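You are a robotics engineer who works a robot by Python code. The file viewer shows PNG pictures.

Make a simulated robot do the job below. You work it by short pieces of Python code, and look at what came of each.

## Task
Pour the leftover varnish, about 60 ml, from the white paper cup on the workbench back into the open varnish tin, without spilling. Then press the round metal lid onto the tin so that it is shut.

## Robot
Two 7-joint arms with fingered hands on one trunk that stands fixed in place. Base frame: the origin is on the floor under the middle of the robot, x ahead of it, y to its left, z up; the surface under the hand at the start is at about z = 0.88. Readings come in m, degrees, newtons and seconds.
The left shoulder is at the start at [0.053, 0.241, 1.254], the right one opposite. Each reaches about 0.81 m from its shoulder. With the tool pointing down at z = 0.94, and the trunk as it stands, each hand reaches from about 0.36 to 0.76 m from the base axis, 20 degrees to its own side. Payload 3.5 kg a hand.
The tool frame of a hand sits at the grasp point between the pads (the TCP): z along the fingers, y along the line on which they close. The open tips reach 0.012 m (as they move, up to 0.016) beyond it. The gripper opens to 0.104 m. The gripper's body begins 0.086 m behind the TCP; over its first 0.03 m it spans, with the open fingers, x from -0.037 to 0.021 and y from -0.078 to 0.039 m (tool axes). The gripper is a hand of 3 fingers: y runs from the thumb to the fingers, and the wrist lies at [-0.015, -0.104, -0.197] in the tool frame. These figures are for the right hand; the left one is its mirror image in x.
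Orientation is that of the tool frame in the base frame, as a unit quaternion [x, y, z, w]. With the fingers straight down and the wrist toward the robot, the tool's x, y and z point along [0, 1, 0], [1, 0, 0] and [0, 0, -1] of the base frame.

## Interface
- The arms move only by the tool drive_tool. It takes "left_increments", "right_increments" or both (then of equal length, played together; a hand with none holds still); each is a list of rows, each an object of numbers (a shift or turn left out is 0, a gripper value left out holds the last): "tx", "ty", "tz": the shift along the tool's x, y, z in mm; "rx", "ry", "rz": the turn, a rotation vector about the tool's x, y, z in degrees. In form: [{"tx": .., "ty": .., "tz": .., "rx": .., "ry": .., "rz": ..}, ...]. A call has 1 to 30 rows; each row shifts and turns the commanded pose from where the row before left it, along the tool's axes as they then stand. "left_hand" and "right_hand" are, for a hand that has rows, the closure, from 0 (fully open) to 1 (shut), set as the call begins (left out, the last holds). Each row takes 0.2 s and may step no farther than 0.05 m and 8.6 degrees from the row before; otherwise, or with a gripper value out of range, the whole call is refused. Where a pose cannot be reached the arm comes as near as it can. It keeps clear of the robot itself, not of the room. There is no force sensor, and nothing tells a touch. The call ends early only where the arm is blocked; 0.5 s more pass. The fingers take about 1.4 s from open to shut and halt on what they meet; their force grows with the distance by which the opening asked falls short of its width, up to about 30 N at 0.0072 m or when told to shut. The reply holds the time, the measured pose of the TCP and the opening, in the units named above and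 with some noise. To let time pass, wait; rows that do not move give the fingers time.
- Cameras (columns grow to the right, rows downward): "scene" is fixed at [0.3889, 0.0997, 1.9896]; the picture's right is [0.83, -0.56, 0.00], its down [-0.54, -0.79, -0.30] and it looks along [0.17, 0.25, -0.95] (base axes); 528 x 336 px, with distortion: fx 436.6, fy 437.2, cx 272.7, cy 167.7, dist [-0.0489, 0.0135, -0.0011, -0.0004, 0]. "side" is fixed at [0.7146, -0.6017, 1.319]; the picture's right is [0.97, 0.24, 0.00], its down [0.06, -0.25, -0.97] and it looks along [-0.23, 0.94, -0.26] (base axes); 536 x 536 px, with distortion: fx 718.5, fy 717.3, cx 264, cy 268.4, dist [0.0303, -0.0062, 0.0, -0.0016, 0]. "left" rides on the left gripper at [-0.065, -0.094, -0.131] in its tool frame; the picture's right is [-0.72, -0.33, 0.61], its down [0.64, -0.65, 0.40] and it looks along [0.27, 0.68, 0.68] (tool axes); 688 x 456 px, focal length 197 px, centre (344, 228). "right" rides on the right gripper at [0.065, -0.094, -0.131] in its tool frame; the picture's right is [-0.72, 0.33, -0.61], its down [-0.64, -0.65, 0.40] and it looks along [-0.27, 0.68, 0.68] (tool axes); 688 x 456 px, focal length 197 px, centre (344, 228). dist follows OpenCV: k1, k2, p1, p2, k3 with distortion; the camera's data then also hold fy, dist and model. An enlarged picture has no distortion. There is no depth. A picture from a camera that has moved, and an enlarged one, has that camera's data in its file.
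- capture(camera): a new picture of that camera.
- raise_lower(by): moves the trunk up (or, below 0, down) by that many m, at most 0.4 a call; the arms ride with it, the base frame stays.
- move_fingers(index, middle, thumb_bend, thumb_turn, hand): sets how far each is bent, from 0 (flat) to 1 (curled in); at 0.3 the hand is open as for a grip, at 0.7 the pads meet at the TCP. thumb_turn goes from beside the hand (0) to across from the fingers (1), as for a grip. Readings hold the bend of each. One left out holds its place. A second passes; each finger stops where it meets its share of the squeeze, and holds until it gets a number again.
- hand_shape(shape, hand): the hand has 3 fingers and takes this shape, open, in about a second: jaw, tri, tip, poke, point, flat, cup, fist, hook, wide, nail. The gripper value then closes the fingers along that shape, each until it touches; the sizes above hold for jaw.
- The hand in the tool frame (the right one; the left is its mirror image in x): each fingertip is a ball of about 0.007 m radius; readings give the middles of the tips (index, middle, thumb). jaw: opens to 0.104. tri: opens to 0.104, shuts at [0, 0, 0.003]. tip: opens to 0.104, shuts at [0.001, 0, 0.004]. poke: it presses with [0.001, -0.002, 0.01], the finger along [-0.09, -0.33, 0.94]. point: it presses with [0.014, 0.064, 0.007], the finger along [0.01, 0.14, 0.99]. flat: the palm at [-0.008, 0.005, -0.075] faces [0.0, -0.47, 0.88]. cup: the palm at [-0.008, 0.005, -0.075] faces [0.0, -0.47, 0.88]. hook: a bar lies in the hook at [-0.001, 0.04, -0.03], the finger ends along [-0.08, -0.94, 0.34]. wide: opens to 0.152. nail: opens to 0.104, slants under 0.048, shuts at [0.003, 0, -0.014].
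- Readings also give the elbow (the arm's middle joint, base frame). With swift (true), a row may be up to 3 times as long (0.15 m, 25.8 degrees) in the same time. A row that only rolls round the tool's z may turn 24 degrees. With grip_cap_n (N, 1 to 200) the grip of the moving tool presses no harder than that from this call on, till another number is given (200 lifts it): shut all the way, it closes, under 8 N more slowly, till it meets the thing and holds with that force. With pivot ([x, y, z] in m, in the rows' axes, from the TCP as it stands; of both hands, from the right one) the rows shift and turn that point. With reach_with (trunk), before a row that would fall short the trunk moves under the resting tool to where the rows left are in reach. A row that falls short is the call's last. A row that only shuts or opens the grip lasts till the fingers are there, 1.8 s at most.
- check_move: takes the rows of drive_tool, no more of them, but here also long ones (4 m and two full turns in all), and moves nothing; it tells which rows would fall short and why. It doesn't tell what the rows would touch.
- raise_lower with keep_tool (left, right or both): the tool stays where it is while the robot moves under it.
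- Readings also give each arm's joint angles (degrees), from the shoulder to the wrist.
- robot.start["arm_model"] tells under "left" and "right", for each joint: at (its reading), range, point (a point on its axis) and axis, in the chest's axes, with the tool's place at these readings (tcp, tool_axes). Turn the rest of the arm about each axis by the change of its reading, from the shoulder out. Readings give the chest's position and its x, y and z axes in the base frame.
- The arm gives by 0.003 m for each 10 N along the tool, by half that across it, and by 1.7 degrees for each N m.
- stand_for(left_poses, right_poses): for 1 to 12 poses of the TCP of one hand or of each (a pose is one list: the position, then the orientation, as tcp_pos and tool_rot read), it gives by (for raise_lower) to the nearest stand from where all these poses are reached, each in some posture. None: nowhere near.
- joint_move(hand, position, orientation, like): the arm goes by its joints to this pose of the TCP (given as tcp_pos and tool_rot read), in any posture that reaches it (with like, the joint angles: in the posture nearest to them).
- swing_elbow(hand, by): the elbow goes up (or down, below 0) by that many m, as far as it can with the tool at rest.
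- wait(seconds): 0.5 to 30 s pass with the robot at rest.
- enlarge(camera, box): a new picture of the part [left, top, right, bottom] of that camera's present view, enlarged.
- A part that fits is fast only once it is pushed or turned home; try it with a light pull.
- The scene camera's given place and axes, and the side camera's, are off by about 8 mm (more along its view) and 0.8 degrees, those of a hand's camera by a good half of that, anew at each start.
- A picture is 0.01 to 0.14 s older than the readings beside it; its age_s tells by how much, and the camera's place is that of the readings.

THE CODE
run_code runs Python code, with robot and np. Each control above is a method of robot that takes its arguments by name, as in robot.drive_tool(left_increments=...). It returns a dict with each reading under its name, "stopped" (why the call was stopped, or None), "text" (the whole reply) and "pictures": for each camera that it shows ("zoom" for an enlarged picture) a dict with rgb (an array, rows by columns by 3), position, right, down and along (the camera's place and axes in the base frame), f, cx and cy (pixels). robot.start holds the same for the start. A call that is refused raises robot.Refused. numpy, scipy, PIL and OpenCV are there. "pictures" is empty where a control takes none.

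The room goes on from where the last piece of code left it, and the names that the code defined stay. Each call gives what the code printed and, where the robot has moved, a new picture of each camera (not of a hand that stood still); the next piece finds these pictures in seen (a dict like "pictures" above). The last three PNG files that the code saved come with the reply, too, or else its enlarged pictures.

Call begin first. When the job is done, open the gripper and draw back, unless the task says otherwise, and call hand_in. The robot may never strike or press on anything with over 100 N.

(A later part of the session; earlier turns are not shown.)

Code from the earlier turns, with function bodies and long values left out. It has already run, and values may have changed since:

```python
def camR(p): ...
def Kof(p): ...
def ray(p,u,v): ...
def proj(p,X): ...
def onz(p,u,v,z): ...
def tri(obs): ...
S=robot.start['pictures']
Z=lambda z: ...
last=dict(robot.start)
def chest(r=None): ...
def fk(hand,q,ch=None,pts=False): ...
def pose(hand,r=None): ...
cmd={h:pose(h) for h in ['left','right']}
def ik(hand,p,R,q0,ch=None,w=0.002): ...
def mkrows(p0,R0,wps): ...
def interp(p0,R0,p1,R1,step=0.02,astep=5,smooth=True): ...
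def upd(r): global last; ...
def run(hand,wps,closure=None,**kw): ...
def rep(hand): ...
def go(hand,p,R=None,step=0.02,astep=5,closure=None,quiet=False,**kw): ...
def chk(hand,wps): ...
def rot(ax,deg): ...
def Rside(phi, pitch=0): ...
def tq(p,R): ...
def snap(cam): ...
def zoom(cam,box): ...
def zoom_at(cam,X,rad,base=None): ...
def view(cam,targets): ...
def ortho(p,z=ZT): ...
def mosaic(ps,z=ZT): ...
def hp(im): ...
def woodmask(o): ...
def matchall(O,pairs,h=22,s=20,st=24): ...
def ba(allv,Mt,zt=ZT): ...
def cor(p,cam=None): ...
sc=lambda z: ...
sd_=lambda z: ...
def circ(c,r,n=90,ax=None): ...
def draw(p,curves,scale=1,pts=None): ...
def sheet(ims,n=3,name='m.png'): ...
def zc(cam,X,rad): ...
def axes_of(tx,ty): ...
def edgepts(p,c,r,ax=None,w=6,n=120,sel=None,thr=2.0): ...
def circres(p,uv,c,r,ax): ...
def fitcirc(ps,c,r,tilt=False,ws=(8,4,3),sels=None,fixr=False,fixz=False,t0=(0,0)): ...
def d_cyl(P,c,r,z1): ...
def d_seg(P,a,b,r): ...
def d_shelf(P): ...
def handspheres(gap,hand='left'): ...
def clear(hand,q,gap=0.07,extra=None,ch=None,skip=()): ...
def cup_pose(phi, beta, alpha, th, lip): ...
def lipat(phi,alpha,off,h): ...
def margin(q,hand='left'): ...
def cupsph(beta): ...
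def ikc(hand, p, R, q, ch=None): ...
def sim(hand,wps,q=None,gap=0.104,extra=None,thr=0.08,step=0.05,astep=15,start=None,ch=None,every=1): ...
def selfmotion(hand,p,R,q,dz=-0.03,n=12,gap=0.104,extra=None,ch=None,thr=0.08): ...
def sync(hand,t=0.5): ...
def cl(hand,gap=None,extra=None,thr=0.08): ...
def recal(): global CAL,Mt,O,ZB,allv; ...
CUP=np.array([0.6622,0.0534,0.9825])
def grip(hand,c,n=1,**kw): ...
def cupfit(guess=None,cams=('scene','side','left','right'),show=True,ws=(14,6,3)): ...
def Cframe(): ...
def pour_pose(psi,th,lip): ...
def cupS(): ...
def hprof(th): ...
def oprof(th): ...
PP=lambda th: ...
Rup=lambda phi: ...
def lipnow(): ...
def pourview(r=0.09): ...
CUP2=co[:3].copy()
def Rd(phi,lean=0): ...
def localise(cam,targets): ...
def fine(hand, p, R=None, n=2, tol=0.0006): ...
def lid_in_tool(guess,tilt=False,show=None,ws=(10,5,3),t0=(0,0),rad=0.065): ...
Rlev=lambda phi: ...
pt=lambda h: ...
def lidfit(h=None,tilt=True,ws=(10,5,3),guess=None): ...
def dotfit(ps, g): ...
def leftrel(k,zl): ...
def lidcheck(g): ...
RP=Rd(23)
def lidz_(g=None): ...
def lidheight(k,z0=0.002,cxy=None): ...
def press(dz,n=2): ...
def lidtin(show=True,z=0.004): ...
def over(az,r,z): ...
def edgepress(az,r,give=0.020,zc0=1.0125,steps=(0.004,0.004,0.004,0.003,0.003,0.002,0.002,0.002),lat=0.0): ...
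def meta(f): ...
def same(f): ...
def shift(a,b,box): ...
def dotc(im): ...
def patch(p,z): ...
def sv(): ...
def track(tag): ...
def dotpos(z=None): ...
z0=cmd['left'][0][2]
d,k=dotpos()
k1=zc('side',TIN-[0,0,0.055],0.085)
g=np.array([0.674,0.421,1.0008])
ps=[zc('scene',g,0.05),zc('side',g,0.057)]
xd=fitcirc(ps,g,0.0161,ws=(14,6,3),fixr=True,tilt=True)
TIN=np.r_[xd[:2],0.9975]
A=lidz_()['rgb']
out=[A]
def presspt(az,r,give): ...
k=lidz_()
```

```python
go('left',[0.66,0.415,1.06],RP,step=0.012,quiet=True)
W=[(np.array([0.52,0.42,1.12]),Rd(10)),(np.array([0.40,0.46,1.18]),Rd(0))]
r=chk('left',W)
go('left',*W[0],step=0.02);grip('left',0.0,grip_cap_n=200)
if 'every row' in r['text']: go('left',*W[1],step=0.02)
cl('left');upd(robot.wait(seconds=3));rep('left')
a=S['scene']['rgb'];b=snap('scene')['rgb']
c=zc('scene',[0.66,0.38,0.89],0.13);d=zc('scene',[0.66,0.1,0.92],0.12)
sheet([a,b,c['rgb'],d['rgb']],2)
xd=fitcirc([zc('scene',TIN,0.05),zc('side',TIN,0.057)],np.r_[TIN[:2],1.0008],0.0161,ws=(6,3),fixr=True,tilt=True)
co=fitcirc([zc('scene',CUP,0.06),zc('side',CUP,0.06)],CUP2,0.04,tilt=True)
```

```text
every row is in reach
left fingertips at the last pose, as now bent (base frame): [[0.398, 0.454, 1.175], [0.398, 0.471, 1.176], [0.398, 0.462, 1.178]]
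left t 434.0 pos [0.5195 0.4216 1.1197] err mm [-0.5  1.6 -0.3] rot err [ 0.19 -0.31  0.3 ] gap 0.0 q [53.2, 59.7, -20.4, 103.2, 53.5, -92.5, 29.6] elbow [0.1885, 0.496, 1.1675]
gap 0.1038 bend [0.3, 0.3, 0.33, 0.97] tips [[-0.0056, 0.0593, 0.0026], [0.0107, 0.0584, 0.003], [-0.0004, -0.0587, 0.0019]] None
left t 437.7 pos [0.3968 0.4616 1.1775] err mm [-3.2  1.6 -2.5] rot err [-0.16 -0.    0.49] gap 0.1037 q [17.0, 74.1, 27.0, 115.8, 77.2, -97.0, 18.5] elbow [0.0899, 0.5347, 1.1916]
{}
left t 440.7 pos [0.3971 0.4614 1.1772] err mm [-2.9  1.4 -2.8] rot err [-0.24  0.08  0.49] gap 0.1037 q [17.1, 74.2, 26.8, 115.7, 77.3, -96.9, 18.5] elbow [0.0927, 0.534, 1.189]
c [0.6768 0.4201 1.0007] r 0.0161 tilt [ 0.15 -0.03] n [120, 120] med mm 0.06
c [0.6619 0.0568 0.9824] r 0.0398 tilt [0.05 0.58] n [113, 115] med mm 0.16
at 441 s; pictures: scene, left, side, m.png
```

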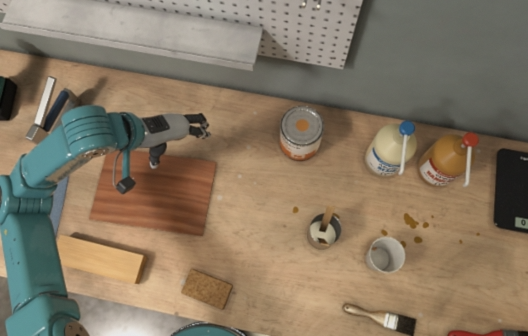

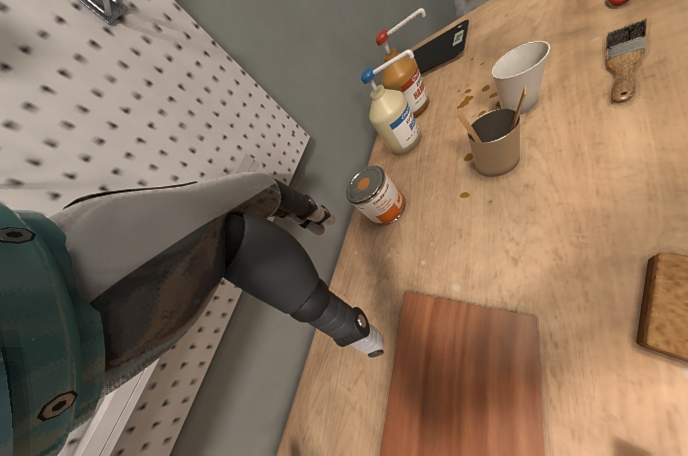

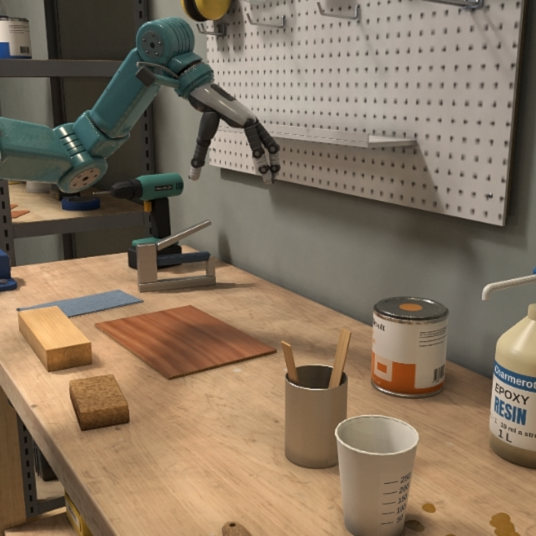

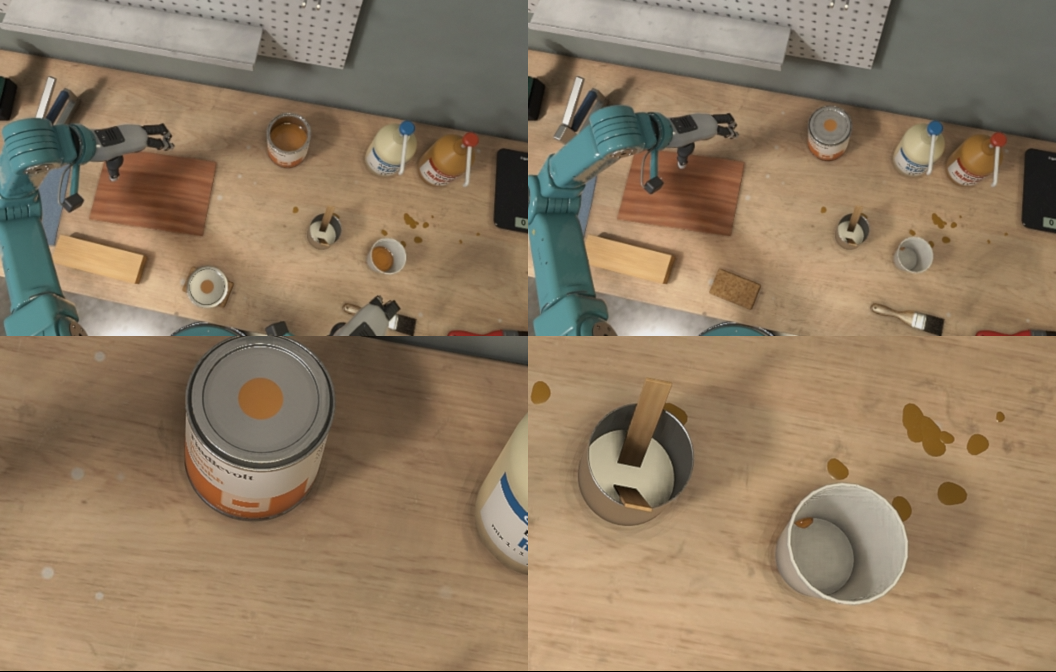

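Request:
hand_in()

```text
Handed in.
```

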